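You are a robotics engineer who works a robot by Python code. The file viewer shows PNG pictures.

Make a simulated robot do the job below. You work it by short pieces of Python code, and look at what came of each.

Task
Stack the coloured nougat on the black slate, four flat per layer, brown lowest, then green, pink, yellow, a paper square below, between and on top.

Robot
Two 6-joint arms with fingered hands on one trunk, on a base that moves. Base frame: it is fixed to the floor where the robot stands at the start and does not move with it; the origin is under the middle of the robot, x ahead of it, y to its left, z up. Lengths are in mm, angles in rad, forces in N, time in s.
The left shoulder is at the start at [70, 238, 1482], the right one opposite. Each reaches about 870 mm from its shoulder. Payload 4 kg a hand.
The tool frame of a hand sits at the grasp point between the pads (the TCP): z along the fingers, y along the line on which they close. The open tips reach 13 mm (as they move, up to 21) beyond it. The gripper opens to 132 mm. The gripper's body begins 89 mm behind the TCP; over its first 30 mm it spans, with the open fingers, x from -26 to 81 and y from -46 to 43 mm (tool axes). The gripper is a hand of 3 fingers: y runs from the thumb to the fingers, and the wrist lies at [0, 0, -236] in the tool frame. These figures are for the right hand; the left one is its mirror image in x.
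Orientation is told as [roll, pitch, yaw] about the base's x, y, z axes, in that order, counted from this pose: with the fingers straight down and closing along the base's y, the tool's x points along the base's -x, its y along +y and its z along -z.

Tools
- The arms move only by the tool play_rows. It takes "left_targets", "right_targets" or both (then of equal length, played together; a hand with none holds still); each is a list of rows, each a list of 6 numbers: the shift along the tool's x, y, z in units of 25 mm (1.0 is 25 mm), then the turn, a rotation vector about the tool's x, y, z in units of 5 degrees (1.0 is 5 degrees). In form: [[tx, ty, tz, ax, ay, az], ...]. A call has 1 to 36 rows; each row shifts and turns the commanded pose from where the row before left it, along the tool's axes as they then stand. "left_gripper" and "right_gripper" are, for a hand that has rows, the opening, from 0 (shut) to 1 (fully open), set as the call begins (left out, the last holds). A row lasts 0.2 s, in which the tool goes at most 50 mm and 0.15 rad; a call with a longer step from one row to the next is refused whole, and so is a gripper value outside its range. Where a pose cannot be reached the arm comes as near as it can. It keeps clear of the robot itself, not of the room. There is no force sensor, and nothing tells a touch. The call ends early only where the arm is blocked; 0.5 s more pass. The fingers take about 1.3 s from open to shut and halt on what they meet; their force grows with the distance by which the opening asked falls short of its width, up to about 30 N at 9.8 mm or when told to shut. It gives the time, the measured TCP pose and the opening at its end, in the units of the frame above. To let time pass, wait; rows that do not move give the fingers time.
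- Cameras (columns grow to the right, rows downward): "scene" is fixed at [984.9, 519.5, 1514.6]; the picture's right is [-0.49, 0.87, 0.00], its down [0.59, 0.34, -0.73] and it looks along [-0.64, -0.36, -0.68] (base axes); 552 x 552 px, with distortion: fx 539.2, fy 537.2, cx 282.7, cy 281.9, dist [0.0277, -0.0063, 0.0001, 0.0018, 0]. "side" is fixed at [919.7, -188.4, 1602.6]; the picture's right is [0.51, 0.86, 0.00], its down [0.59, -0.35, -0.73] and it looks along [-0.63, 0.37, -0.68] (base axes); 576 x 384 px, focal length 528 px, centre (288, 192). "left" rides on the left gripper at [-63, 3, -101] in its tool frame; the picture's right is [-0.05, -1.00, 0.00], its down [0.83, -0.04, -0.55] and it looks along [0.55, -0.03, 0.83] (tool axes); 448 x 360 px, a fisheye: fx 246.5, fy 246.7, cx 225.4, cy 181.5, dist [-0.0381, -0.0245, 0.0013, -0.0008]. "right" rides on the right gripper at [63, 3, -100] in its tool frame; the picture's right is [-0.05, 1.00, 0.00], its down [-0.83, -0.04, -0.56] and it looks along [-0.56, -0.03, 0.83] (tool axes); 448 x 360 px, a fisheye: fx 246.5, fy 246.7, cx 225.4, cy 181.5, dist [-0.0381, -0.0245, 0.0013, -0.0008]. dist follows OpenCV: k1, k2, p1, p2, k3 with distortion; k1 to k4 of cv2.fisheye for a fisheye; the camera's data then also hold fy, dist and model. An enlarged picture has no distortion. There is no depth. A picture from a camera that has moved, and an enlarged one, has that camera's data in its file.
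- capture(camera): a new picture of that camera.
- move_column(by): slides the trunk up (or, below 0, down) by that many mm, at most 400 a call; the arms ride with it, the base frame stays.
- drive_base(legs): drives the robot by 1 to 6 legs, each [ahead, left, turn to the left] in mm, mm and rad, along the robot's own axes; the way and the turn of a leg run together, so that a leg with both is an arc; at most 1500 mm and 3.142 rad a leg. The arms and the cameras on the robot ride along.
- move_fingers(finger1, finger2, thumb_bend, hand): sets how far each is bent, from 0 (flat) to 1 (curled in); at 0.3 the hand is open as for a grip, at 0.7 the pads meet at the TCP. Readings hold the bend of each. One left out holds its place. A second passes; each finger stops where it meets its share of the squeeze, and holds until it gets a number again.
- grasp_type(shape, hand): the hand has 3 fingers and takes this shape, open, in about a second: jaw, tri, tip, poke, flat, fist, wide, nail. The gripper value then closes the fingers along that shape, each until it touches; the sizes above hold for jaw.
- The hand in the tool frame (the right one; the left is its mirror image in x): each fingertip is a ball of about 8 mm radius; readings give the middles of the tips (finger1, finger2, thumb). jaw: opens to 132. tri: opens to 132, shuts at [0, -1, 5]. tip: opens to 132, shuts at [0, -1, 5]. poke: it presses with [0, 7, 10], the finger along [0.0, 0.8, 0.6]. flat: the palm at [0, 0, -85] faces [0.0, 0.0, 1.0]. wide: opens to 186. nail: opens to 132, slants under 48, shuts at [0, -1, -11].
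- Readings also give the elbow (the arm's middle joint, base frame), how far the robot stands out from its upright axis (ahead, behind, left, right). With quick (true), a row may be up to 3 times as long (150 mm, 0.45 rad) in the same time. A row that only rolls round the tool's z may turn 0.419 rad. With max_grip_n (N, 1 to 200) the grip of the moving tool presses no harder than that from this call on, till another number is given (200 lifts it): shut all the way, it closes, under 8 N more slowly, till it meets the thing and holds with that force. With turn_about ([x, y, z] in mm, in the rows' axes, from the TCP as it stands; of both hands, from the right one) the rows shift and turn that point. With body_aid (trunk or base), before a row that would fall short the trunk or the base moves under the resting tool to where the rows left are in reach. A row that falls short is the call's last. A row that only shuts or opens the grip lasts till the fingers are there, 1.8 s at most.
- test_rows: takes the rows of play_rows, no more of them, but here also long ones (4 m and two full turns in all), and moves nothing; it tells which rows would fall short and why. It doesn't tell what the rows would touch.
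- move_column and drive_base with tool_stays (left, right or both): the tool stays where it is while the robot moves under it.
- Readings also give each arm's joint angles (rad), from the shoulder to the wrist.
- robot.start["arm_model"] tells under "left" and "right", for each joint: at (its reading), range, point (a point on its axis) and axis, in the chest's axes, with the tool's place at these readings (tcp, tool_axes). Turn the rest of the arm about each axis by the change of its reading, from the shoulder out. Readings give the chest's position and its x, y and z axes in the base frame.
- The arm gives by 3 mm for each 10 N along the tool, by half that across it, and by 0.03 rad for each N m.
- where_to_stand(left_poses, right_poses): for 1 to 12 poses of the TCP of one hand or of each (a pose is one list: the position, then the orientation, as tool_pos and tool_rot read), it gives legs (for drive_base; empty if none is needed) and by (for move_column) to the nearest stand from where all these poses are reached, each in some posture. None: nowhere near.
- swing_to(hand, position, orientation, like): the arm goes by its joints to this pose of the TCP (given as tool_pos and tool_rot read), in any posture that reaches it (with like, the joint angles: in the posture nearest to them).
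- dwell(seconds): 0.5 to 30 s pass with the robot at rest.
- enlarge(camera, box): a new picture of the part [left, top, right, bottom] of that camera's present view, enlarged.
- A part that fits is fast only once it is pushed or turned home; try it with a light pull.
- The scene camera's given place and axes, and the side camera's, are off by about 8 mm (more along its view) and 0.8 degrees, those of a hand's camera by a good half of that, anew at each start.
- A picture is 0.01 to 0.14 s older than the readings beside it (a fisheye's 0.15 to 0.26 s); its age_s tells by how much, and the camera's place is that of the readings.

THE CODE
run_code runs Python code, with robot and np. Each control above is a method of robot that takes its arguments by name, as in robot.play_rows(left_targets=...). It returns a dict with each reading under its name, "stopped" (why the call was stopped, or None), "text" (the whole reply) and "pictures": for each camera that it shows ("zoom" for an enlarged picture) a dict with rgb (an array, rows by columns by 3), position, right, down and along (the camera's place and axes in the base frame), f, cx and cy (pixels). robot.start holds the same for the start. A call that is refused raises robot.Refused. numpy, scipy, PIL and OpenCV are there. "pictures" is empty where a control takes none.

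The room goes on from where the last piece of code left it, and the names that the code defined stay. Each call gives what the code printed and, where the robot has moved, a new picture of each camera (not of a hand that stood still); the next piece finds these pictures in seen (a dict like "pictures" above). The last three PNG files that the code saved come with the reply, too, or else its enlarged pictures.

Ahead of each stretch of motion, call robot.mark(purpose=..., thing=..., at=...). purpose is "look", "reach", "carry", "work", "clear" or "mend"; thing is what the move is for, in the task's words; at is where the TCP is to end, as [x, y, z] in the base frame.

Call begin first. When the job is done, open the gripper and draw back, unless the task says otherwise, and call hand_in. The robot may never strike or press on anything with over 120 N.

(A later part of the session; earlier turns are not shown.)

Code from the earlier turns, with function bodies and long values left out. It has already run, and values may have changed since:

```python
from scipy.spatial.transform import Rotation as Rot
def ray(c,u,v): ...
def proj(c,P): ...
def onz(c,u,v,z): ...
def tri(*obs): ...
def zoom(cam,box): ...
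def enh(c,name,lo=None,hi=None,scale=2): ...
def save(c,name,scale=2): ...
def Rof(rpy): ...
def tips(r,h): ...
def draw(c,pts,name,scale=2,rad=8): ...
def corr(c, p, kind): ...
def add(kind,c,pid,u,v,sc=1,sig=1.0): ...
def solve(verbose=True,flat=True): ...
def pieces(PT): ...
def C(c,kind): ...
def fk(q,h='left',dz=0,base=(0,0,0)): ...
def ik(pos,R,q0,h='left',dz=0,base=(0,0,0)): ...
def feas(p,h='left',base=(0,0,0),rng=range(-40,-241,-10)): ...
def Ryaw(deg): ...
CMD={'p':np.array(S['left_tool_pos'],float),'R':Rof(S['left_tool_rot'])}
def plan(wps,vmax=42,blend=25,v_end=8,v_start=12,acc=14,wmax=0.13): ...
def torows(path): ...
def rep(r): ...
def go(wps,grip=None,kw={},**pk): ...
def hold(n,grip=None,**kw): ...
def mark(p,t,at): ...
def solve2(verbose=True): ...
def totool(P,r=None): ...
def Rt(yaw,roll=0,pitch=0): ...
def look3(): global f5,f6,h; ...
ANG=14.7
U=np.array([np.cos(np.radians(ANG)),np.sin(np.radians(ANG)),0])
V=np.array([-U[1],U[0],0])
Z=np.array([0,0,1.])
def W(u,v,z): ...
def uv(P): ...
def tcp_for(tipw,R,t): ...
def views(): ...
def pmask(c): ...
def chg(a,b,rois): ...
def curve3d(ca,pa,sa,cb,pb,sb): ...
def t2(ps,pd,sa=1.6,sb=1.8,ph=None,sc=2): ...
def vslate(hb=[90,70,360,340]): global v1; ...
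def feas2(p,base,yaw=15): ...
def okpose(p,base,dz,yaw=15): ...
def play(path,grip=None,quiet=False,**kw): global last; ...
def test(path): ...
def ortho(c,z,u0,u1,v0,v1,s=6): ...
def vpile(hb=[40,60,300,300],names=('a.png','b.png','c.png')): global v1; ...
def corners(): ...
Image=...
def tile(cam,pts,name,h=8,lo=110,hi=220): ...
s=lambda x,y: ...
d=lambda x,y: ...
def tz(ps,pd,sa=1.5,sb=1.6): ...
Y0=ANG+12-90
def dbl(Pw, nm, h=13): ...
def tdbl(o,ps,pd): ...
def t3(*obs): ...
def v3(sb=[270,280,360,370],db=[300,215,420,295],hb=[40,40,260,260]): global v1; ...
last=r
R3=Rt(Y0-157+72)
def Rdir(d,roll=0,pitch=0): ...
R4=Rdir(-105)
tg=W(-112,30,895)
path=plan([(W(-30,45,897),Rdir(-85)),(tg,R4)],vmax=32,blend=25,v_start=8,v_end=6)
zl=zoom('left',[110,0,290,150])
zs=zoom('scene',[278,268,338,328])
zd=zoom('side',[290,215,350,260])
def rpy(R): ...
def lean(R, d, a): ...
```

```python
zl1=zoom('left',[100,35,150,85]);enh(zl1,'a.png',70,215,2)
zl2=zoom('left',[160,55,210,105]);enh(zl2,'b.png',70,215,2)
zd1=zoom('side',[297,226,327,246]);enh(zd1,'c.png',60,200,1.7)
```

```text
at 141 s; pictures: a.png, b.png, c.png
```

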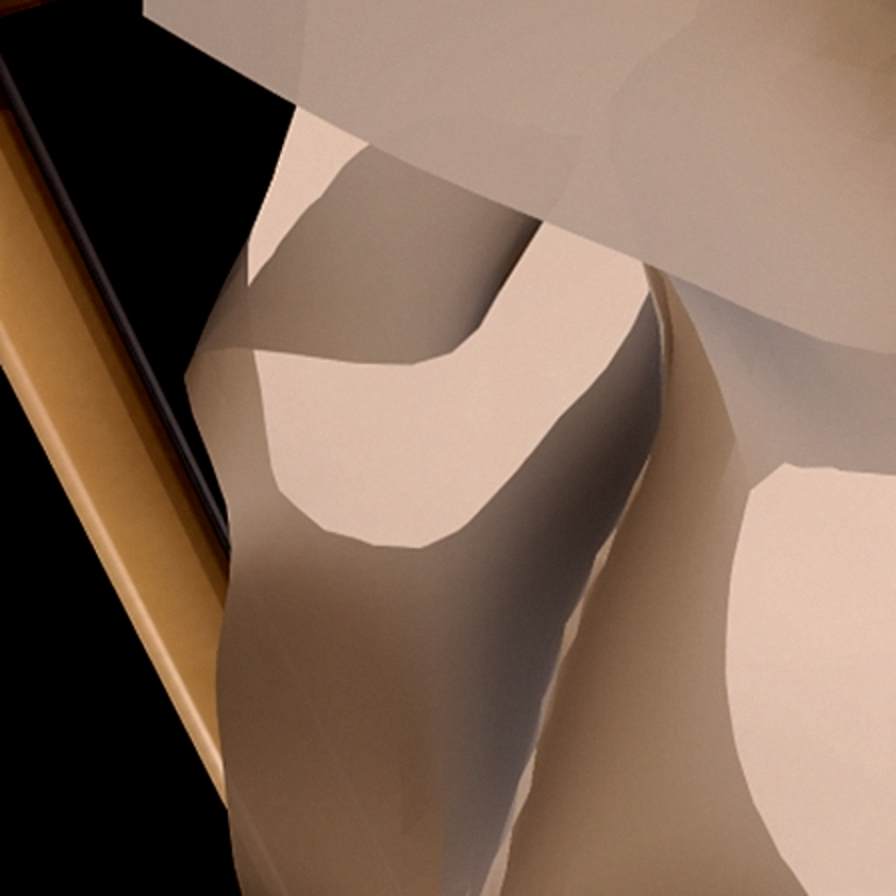

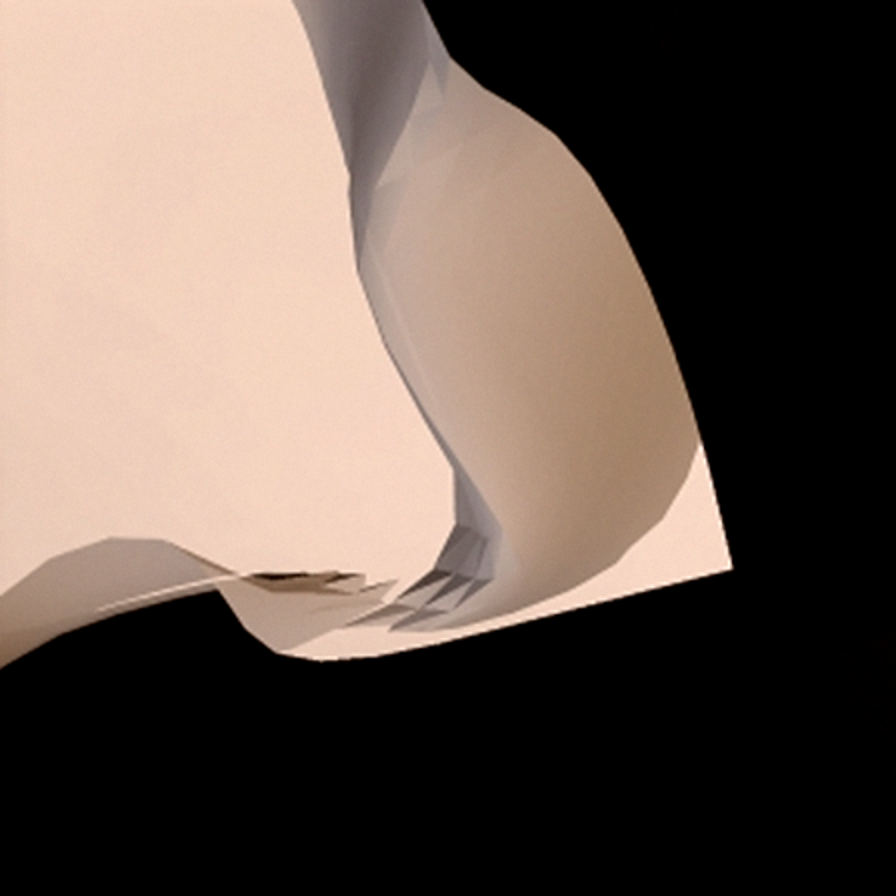

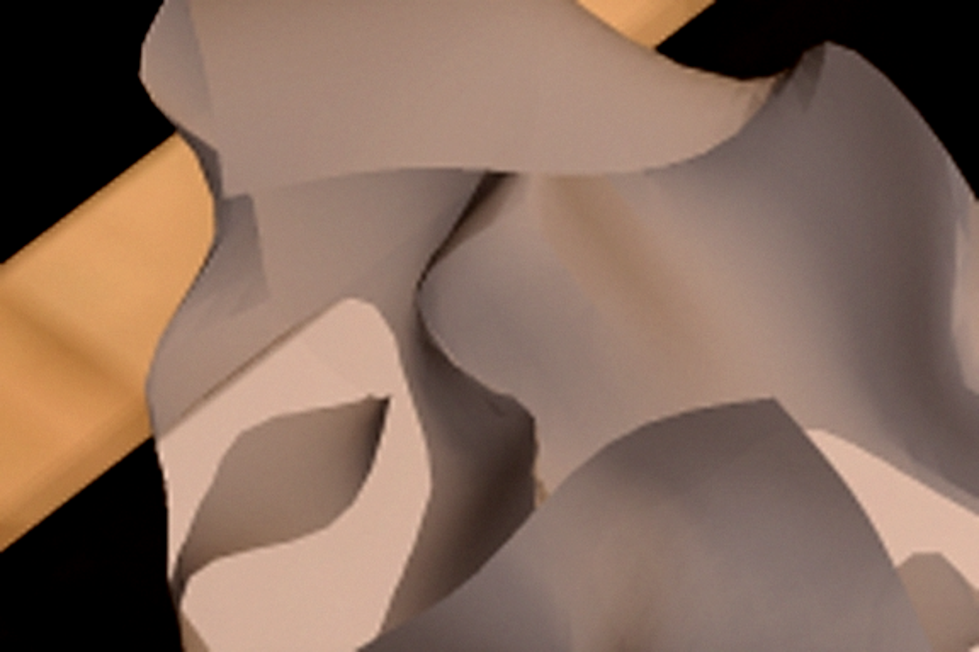

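```python
cl=C(zl,'left');cdd=C(zd,'side');css=C(zs,'scene')
print('corner');t3((zl,'left',(561,676),2.2),(zd,'side',(822,451),1.8),(zs,'scene',(689,753),1.7))
print('left edge')
curve3d(cl,[(552,620),(530,572),(505,548),(480,535),(470,490),(465,440),(452,408),(400,437),(375,451),(300,432),(200,392),(62,325)],2.2,cdd,[(822,451),(790,400),(740,335),(690,280),(650,205),(615,175),(587,162),(560,190),(530,220),(490,235),(400,235),(320,238),(245,250)],1.8)
print('ridge')
curve3d(cl,[(258,430),(262,460),(245,510),(222,570),(210,620),(195,670)],2.2,cdd,[(400,240),(375,270),(357,300),(362,325),(385,352),(412,365),(420,385),(423,415)],1.8)
print('far-right wall')
t3((zl,'left',(347,771),2.2),(zd,'side',(557,364),1.8));t3((zl,'left',(215,754),2.2),(zd,'side',(620,570),1.8))
curve3d(cdd,[(255,550),(330,500),(400,455),(440,405),(490,375),(557,364),(600,420),(630,490),(657,555)],1.8,cl,[(78,465),(95,530),(90,600),(100,660),(120,685),(200,690),(280,725),(330,750),(347,771),(345,715),(370,695),(420,680)],2.2)
im,f=ortho(cl,822,-235,-95,-65,65,7);Image.fromarray(im).save('a.png')
```

```text
corner
[-142.3, 19.4, 821.7] [0.3 0.3 0.3]
left edge
(552, 620) [777.8 384.1] [-151.5   20.7  826. ] 0.0
(530, 572) [729.6 323.6] [-159.5   20.   831.8] 0.1
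(505, 548) [695.5 286.1] [-163.8   17.9  837.2] 0.0
(480, 535) [671.9 246.1] [-166.5   15.9  844.1] 0.0
(470, 490) [645.3 201. ] [-172.    16.8  847.5] 0.0
(465, 440) [617.2 176.9] [-177.6   17.9  847. ] 0.0
(452, 408) [593.2 164.9] [-181.2   17.3  846.9] 0.0
(400, 437) [568.  181.7] [-179.5   10.4  850.4] 0.0
(375, 451) [554.5 195.5] [-178.7    6.8  851.2] 0.0
(300, 432) [476.5 235. ] [-182.9   -2.7  848. ] 0.1
(200, 392) [387.7 235.5] [-189.2  -12.5  850.6] 0.0
(62, 325) [263.1 247.1] [-198.5  -25.3  851.3] 0.1
ridge
(258, 430) [399.  358.7] [-185.4  -13.5  831.3] 0.0
(262, 460) [415.3 373.2] [-181.9  -14.3  832.1] 0.0
(245, 510) [422.2 406.6] [-176.6  -18.9  833.7] 0.0
(222, 570) [422.9 414.3] [-170.9  -23.8  840.2] 1.0
(210, 620) [422.6 411.5] [-166.6  -26.9  846.1] 2.4
(195, 670) [422.9 414.3] [-162.2  -30.3  851.5] 3.5
far-right wall
[-148.8, -14.6, 858.6] [7.9 7.9]
[-141.3, -31.2, 844.3] [6.1 6.1]
(255, 550) [ 93.6 524.8] [-179.8  -45.8  826. ] 0.0
(330, 500) [ 91.3 608. ] [-169.5  -43.6  842.1] 0.0
(400, 455) [107.  668.7] [-162.2  -39.6  853.1] 0.0
(440, 405) [123.7 685.2] [-160.3  -34.7  859.8] 0.0
(490, 375) [173.8 688.4] [-158.6  -27.7  860.9] 0.0
(557, 364) [238.5 706.9] [-154.4  -20.3  860.5] 0.1
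(600, 420) [289.  729.5] [-148.8  -18.1  852.8] 0.0
(630, 490) [345.  716.3] [-146.4  -14.2  838.6] 0.0
(657, 555) [344.8 768.3] [-138.2  -18.3  836.5] 0.0
at 141 s; pictures: a.png
```

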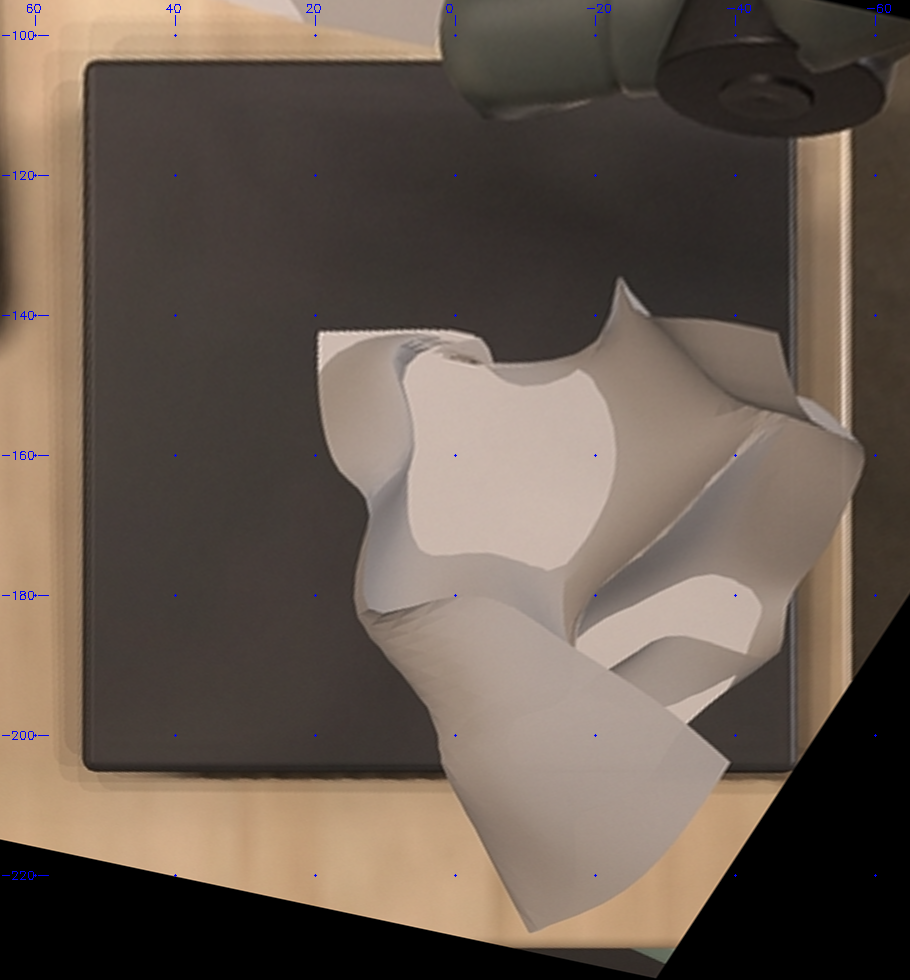

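```python
F1=np.array([-12,11,5.5])
Ra=Rdir(63,1,6)
tgA=tcp_for(W(-147.5,13,829.6),Ra,F1)
print(uv(tgA))
hi=tgA+44*Z
path=plan([(W(-125,25,893),Rdir(-20)),(tgA+58*Z,Rdir(56,1,5)),(hi,Ra)],vmax=30,blend=12,v_start=8,v_end=6,wmax=0.145)
print(len(path),test(path))
mark('mend','paper square',tgA)
r=play(path,grip=6.7)
print([uv(t) for t in tips(r,'left')])
v3(sb=[270,255,360,345],db=[280,195,385,265],hb=[130,70,290,230])
```

```text
[-162.6    8.4  836.5]
23 every row is in reach
left fingertips at the last pose, as now bent (base frame): [[392.0, 246.0, 873.0], [369.0, 251.0, 876.0], [371.0, 202.0, 876.0]]
t 146.0 stop None pos [375.8, 225.7, 879.3] err [-1.3 -1.2 -1.2] roterr [-0.002, 0.005, -0.006] w 5.8 tips [[-12.3, 11.3, 5.0], [11.3, 11.5, 5.6], [0.2, -11.8, 3.3]] bend [0.68, 0.68, 0.68] chest 1355.8
[array([-148.6,   12.2,  872.8]), array([-169.4,   23.2,  874.7]), array([-170.1,   -2.7,  876.3])]
at 146 s; pictures: scene, left, side, a.png, b.png, c.png
```

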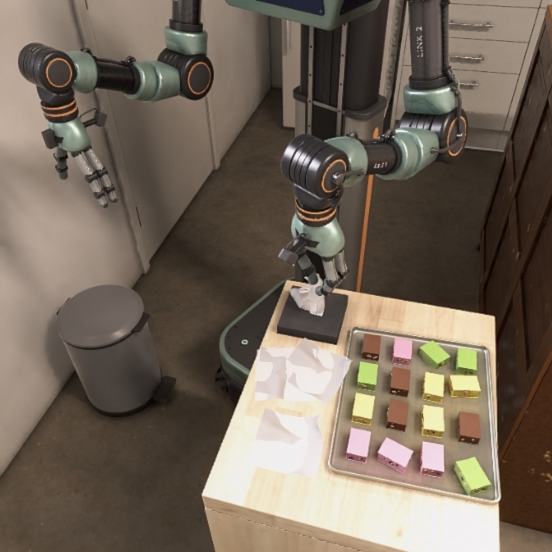

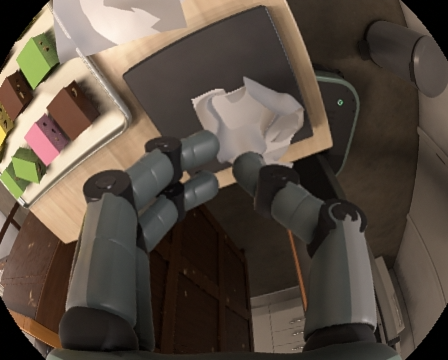

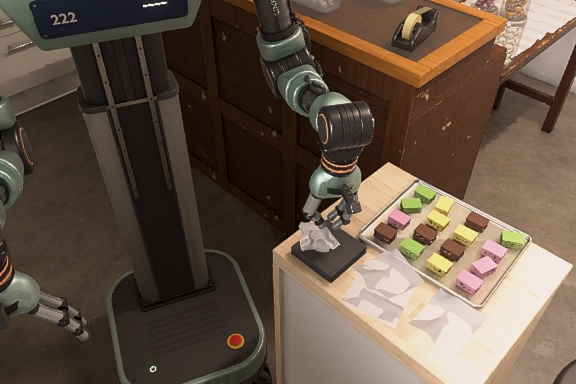

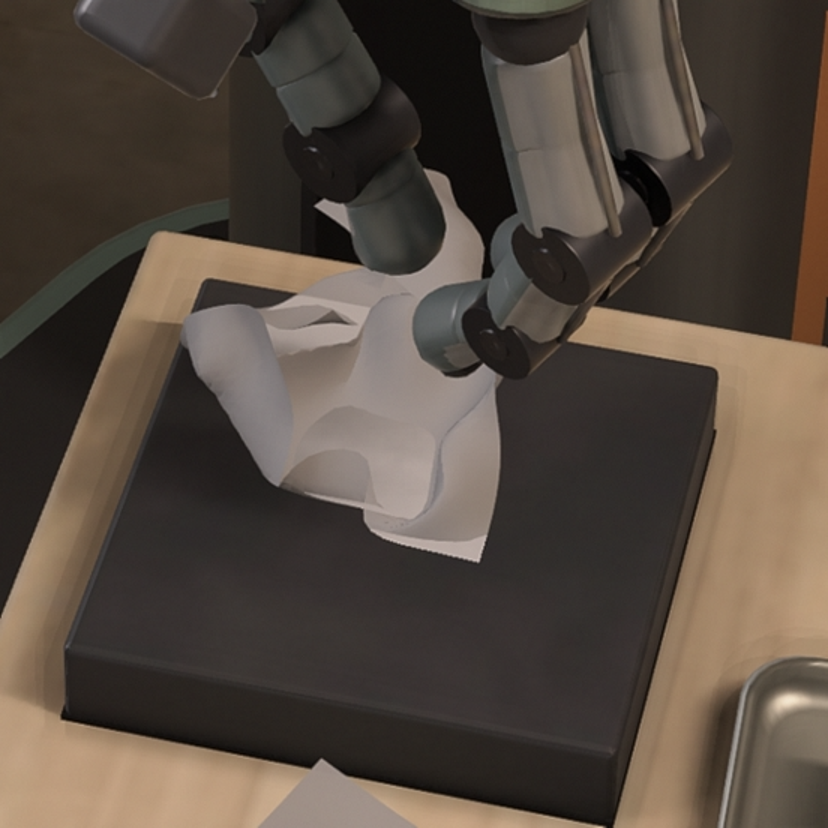

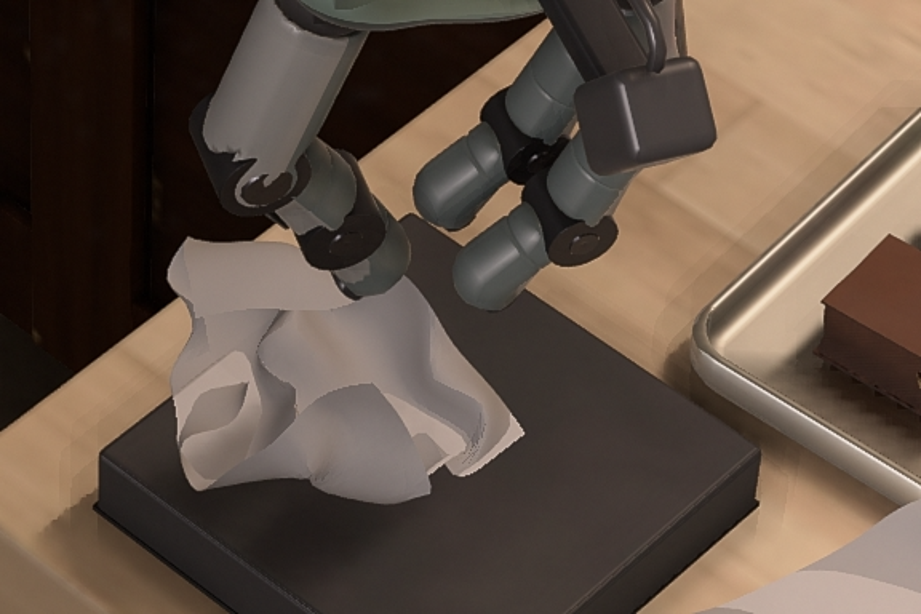

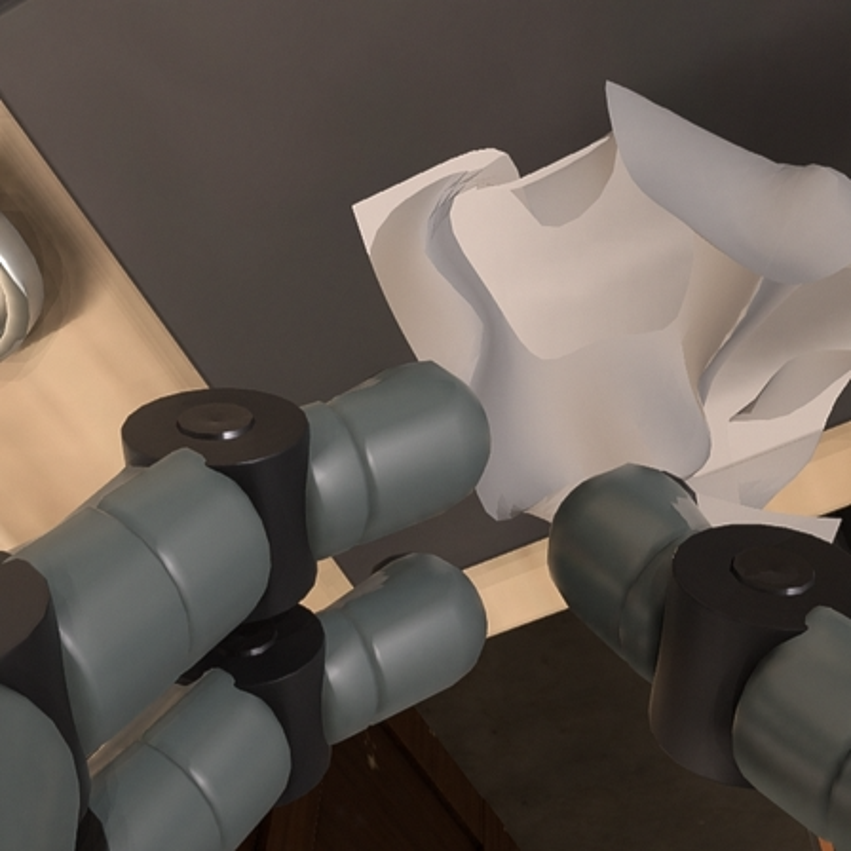

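```python
off=2*U+3*V
r=go([(tgA+off+30*Z,Ra),(tgA+off+9*Z,Ra),(tgA+2.5*Z,Ra),(tgA,Ra)],vmax=9,v_start=6,v_end=2,blend=3)
print([uv(t) for t in tips(r,'left')])
v3(sb=[270,255,360,345],db=[280,195,385,265],hb=[150,80,330,260])
```

```text
t 147.7 stop None pos [376.8, 225.9, 836.2] err [-0.3 -1.  -0.3] roterr [-0.0, 0.0, -0.005] w 5.6 tips [[-12.3, 11.3, 5.0], [11.3, 11.5, 5.6], [0.2, -11.8, 3.3]] bend [0.68, 0.68, 0.68] chest 1355.8
[array([-147.6,   12.2,  829.7]), array([-168.4,   23.1,  831.6]), array([-169. ,   -2.7,  833.2])]
at 148 s; pictures: scene, left, side, a.png, b.png, c.png
```

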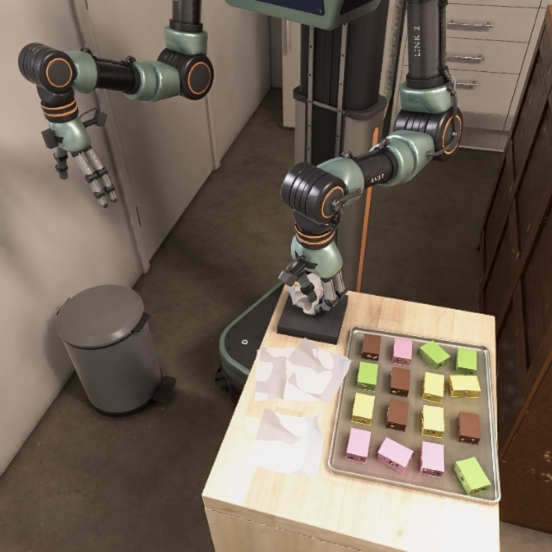

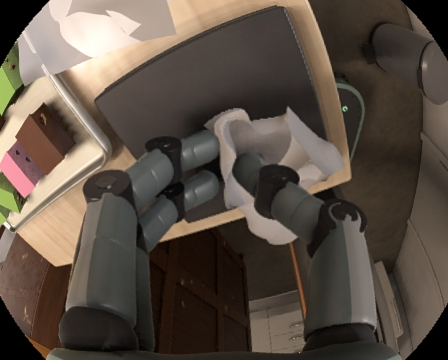

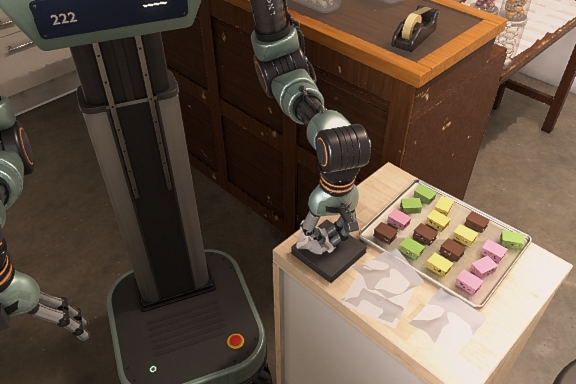

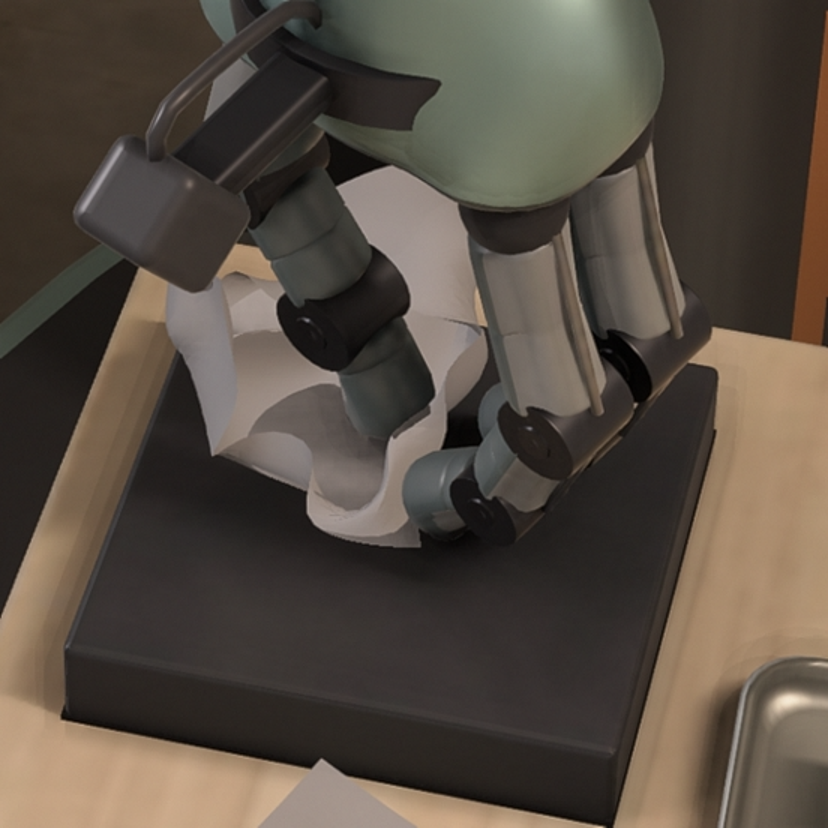

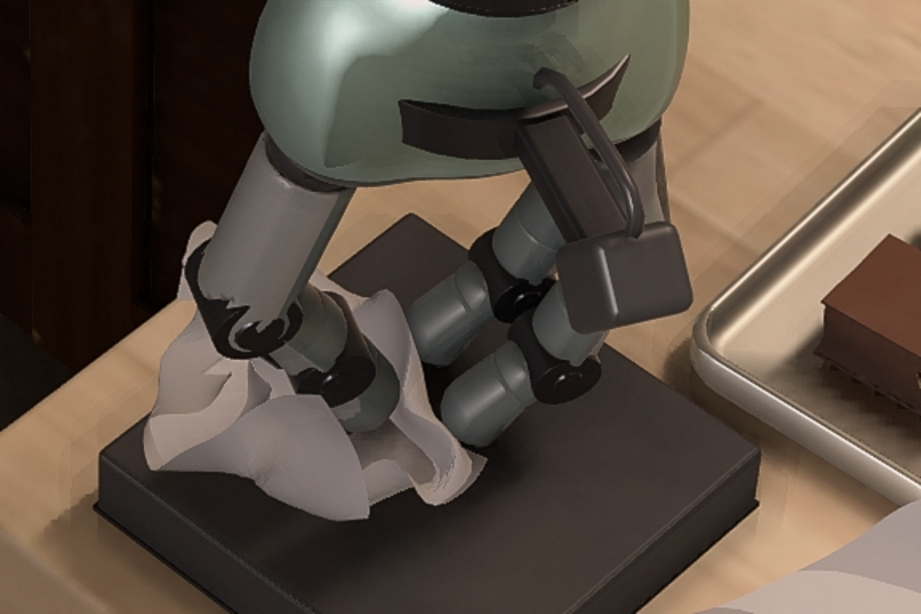

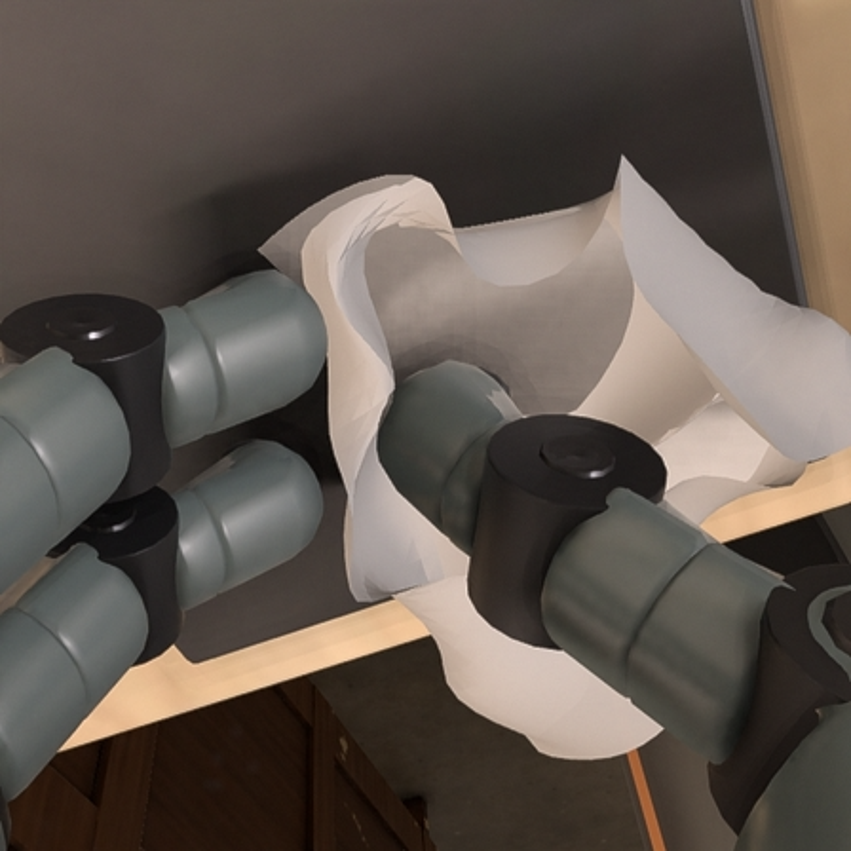

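```python
print(t2((421,547),(487,458),1.5,1.6,(258,249),1.9))
r=go([(tgA+4.5*Z+1.5*U,Ra)],vmax=6,v_start=4,v_end=3)
r=robot.move_fingers(thumb_bend=.745,finger2=.60,hand='left');last=r;rep(r)
print([uv(t) for t in tips(r,'left')])
v3(sb=[270,255,360,345],db=[280,195,385,265],hb=[150,80,330,260])
```

```text
[-143.1    8.1  821.6] [np.float64(0.4), np.float64(0.6), np.float64(0.9)]
[-143.1    8.1  821.6]
t 148.2 stop None pos [377.8, 224.5, 838.3] err [-0.8 -2.8 -2.7] roterr [-0.001, 0.004, -0.007] w 5.6 tips [[-12.3, 11.3, 5.0], [11.3, 11.5, 5.6], [0.2, -11.8, 3.3]] bend [0.68, 0.68, 0.68] chest 1355.7
t 149.1 stop None pos [377.3, 224.8, 838.6] err [-1.3 -2.5 -2.4] roterr [-0.001, 0.004, -0.007] w 3.8 tips [[-12.3, 11.3, 5.0], [11.9, 23.3, 4.8], [0.0, -2.6, 0.1]] bend [0.68, 0.6, 0.73] chest 1355.8
[array([-147.4,   10.9,  832.1]), array([-163.2,   32.7,  834.7]), array([-164.1,    4.1,  838.5])]
at 149 s; pictures: scene, left, side, a.png, b.png, c.png
```

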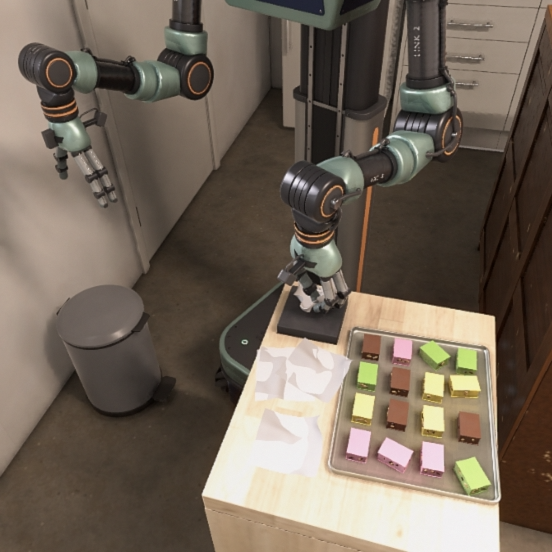

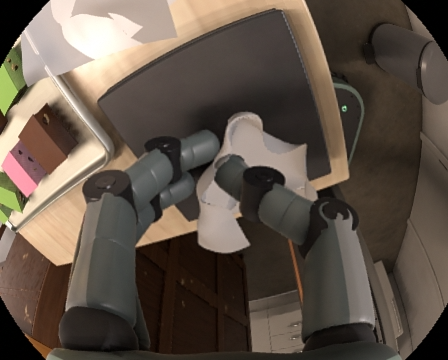

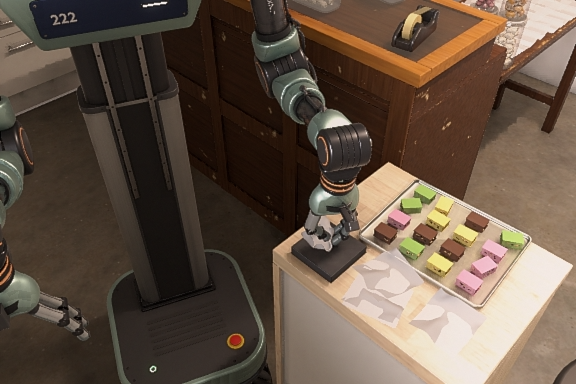

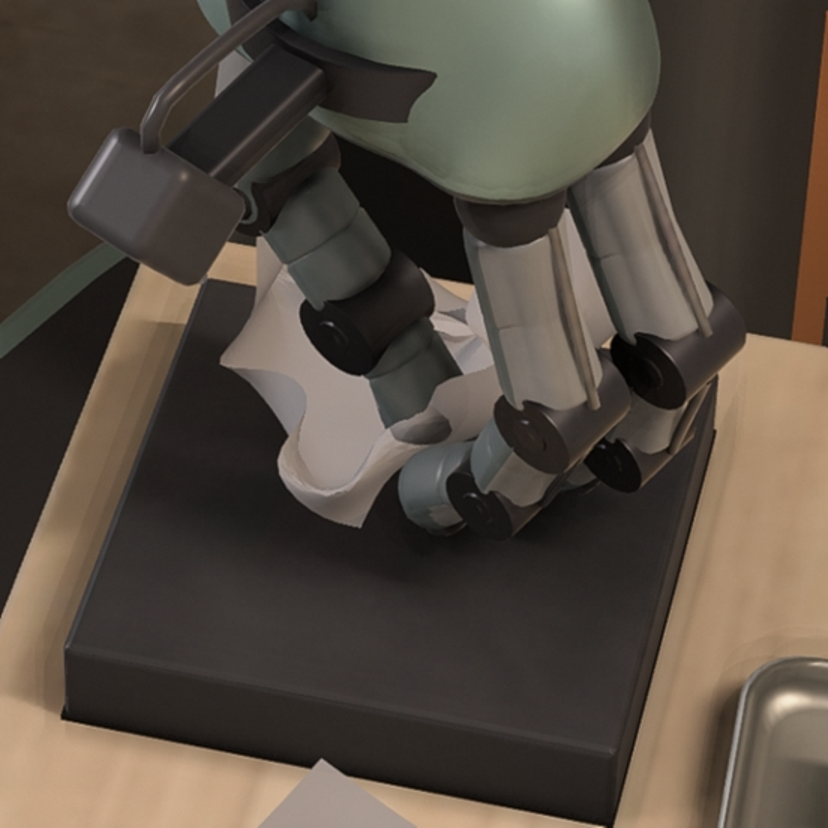

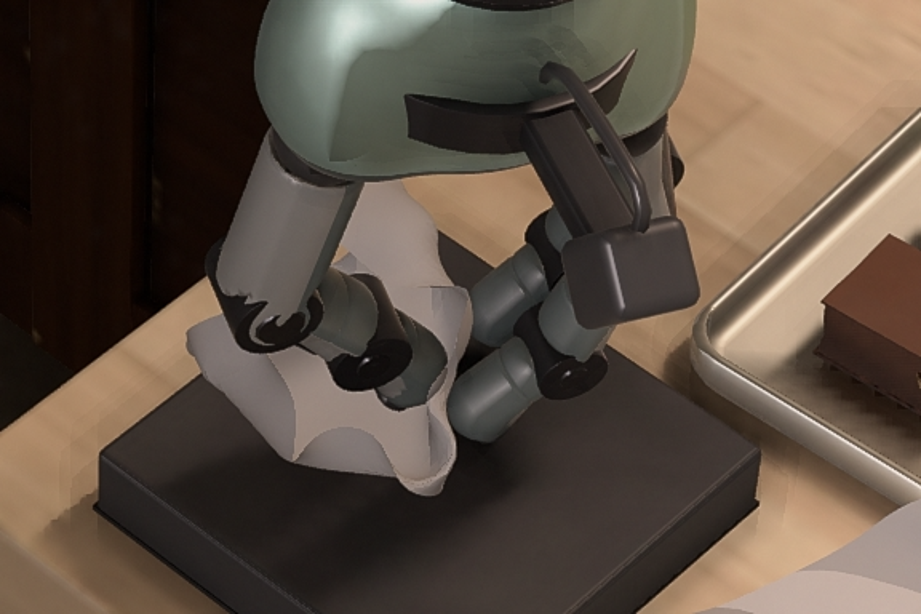

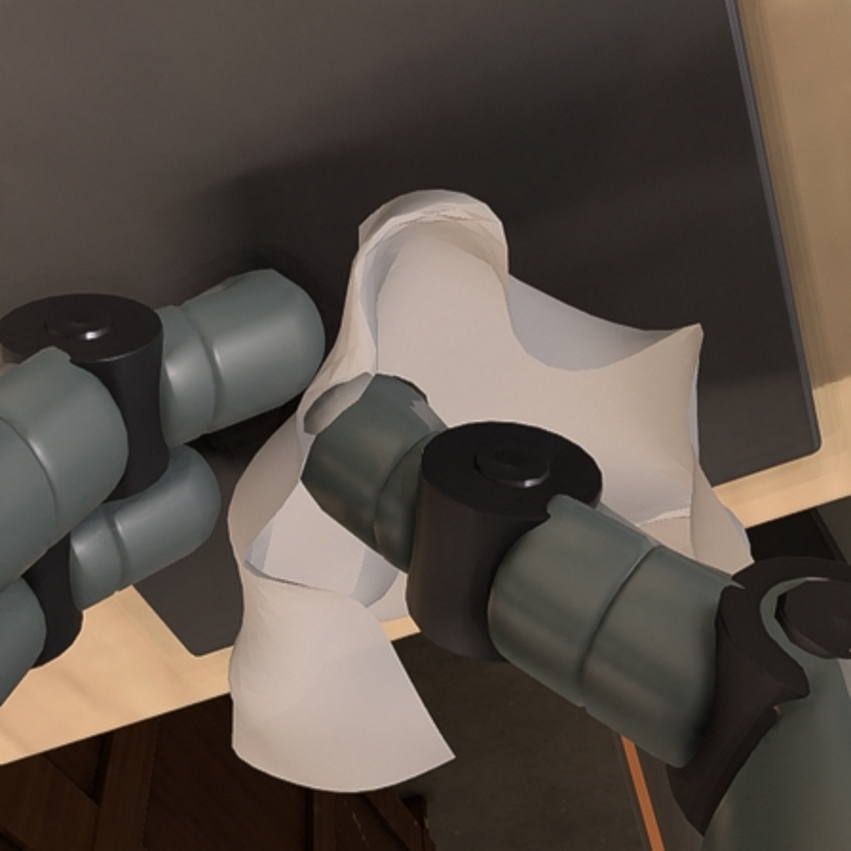

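```python
pinT=np.array([-6,4.3,2.5])
print(uv(CMD['p']+CMD['R']@pinT))
Rb=Rdir(90,0,0)
tg=tcp_for(W(-138,20,840),Rb,pinT)
mark('mend','paper square',tg)
r=go([(tg,Rb)],vmax=12,v_start=5,v_end=4)
v3(sb=[270,255,360,345],db=[280,195,385,265],hb=[150,80,330,260])
```

```text
[-154.     9.6  837.8]
t 150.6 stop None pos [392.9, 238.1, 842.1] err [-0.3 -0.5 -0.4] roterr [0.001, -0.002, -0.002] w 3.7 tips [[-12.3, 11.3, 5.0], [11.9, 23.3, 4.8], [0.0, -2.6, 0.1]] bend [0.68, 0.6, 0.73] chest 1355.8
at 151 s; pictures: scene, left, side, a.png, b.png, c.png
```

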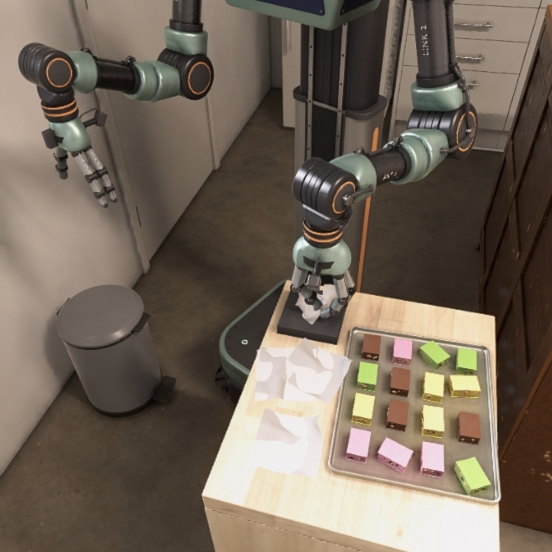

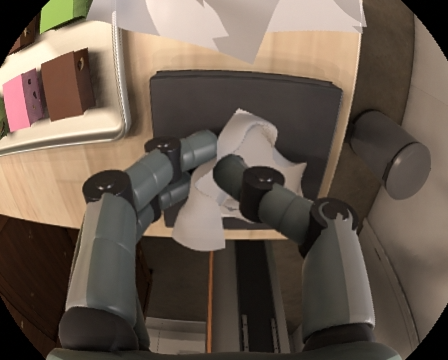

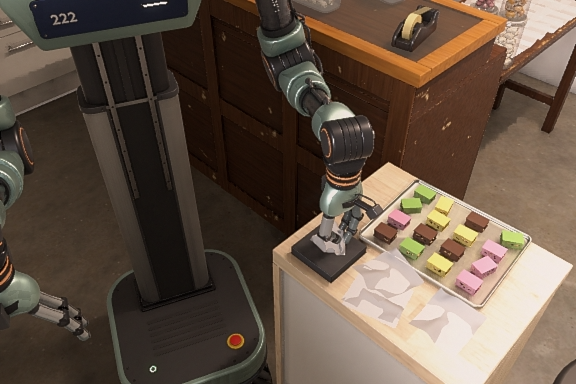

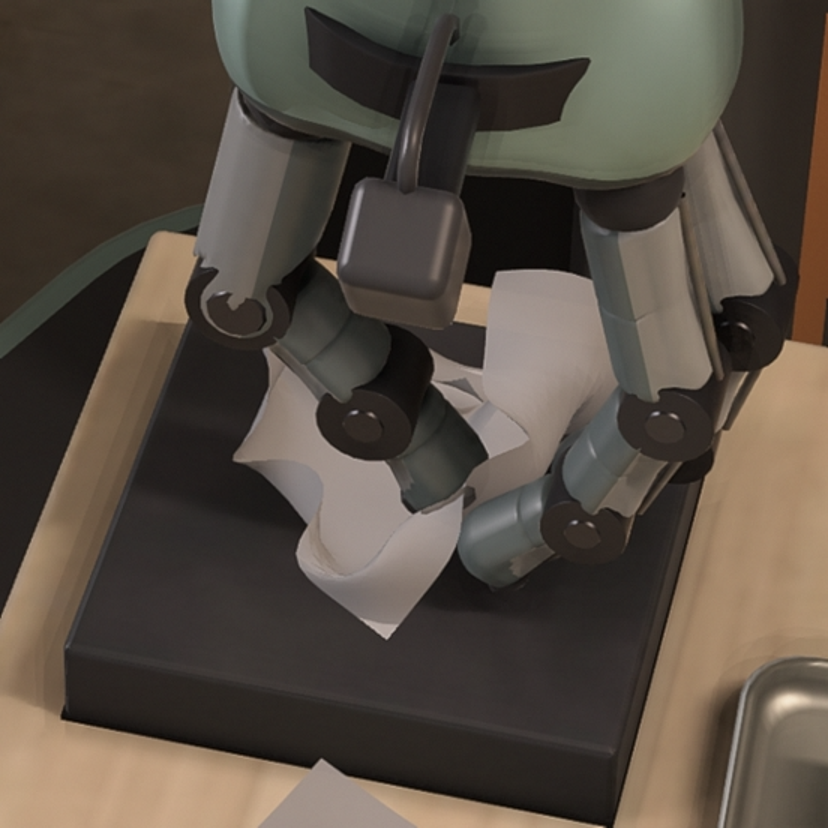

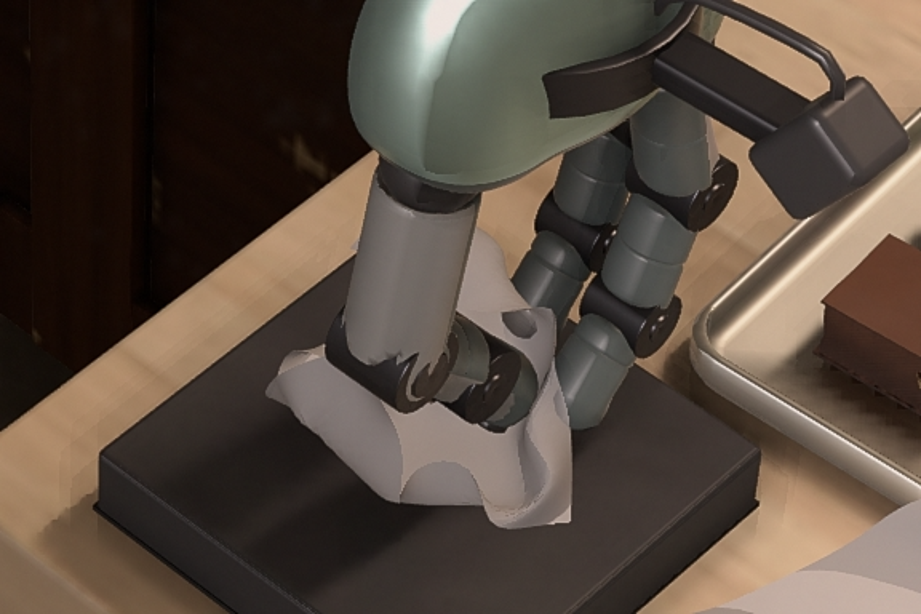

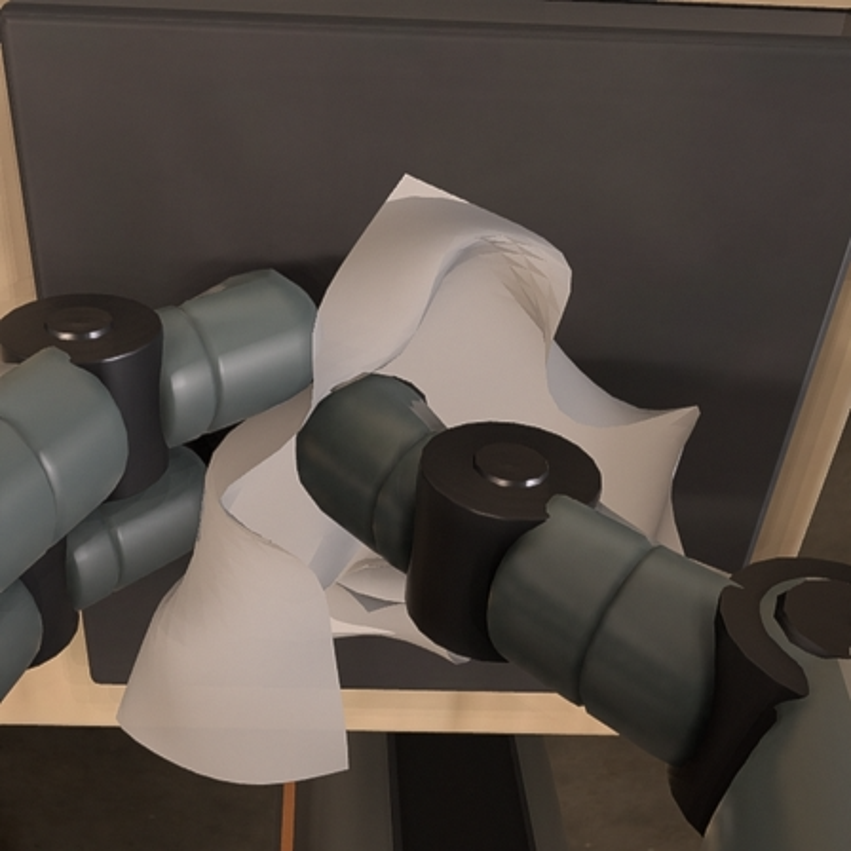

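```python
tg=CMD['p']+36*Z-6*V-6*U
mark('mend','paper square',tg)
r=go([(CMD['p']+6*Z-2*V,Rb),(tg,Rdir(75))],grip=8,vmax=10,v_start=3,v_end=5,blend=4)
v3(sb=[270,255,360,345],db=[280,195,385,265],hb=[150,70,330,250])
```

```text
t 152.0 stop None pos [386.8, 229.8, 877.4] err [-2.1 -1.5 -1.1] roterr [0.001, -0.002, -0.006] w 8.6 tips [[-12.0, 12.3, 5.1], [11.7, 12.6, 5.3], [0.6, -13.0, 3.8]] bend [0.68, 0.67, 0.67] chest 1355.8
at 152 s; pictures: scene, left, side, a.png, b.png, c.png
```

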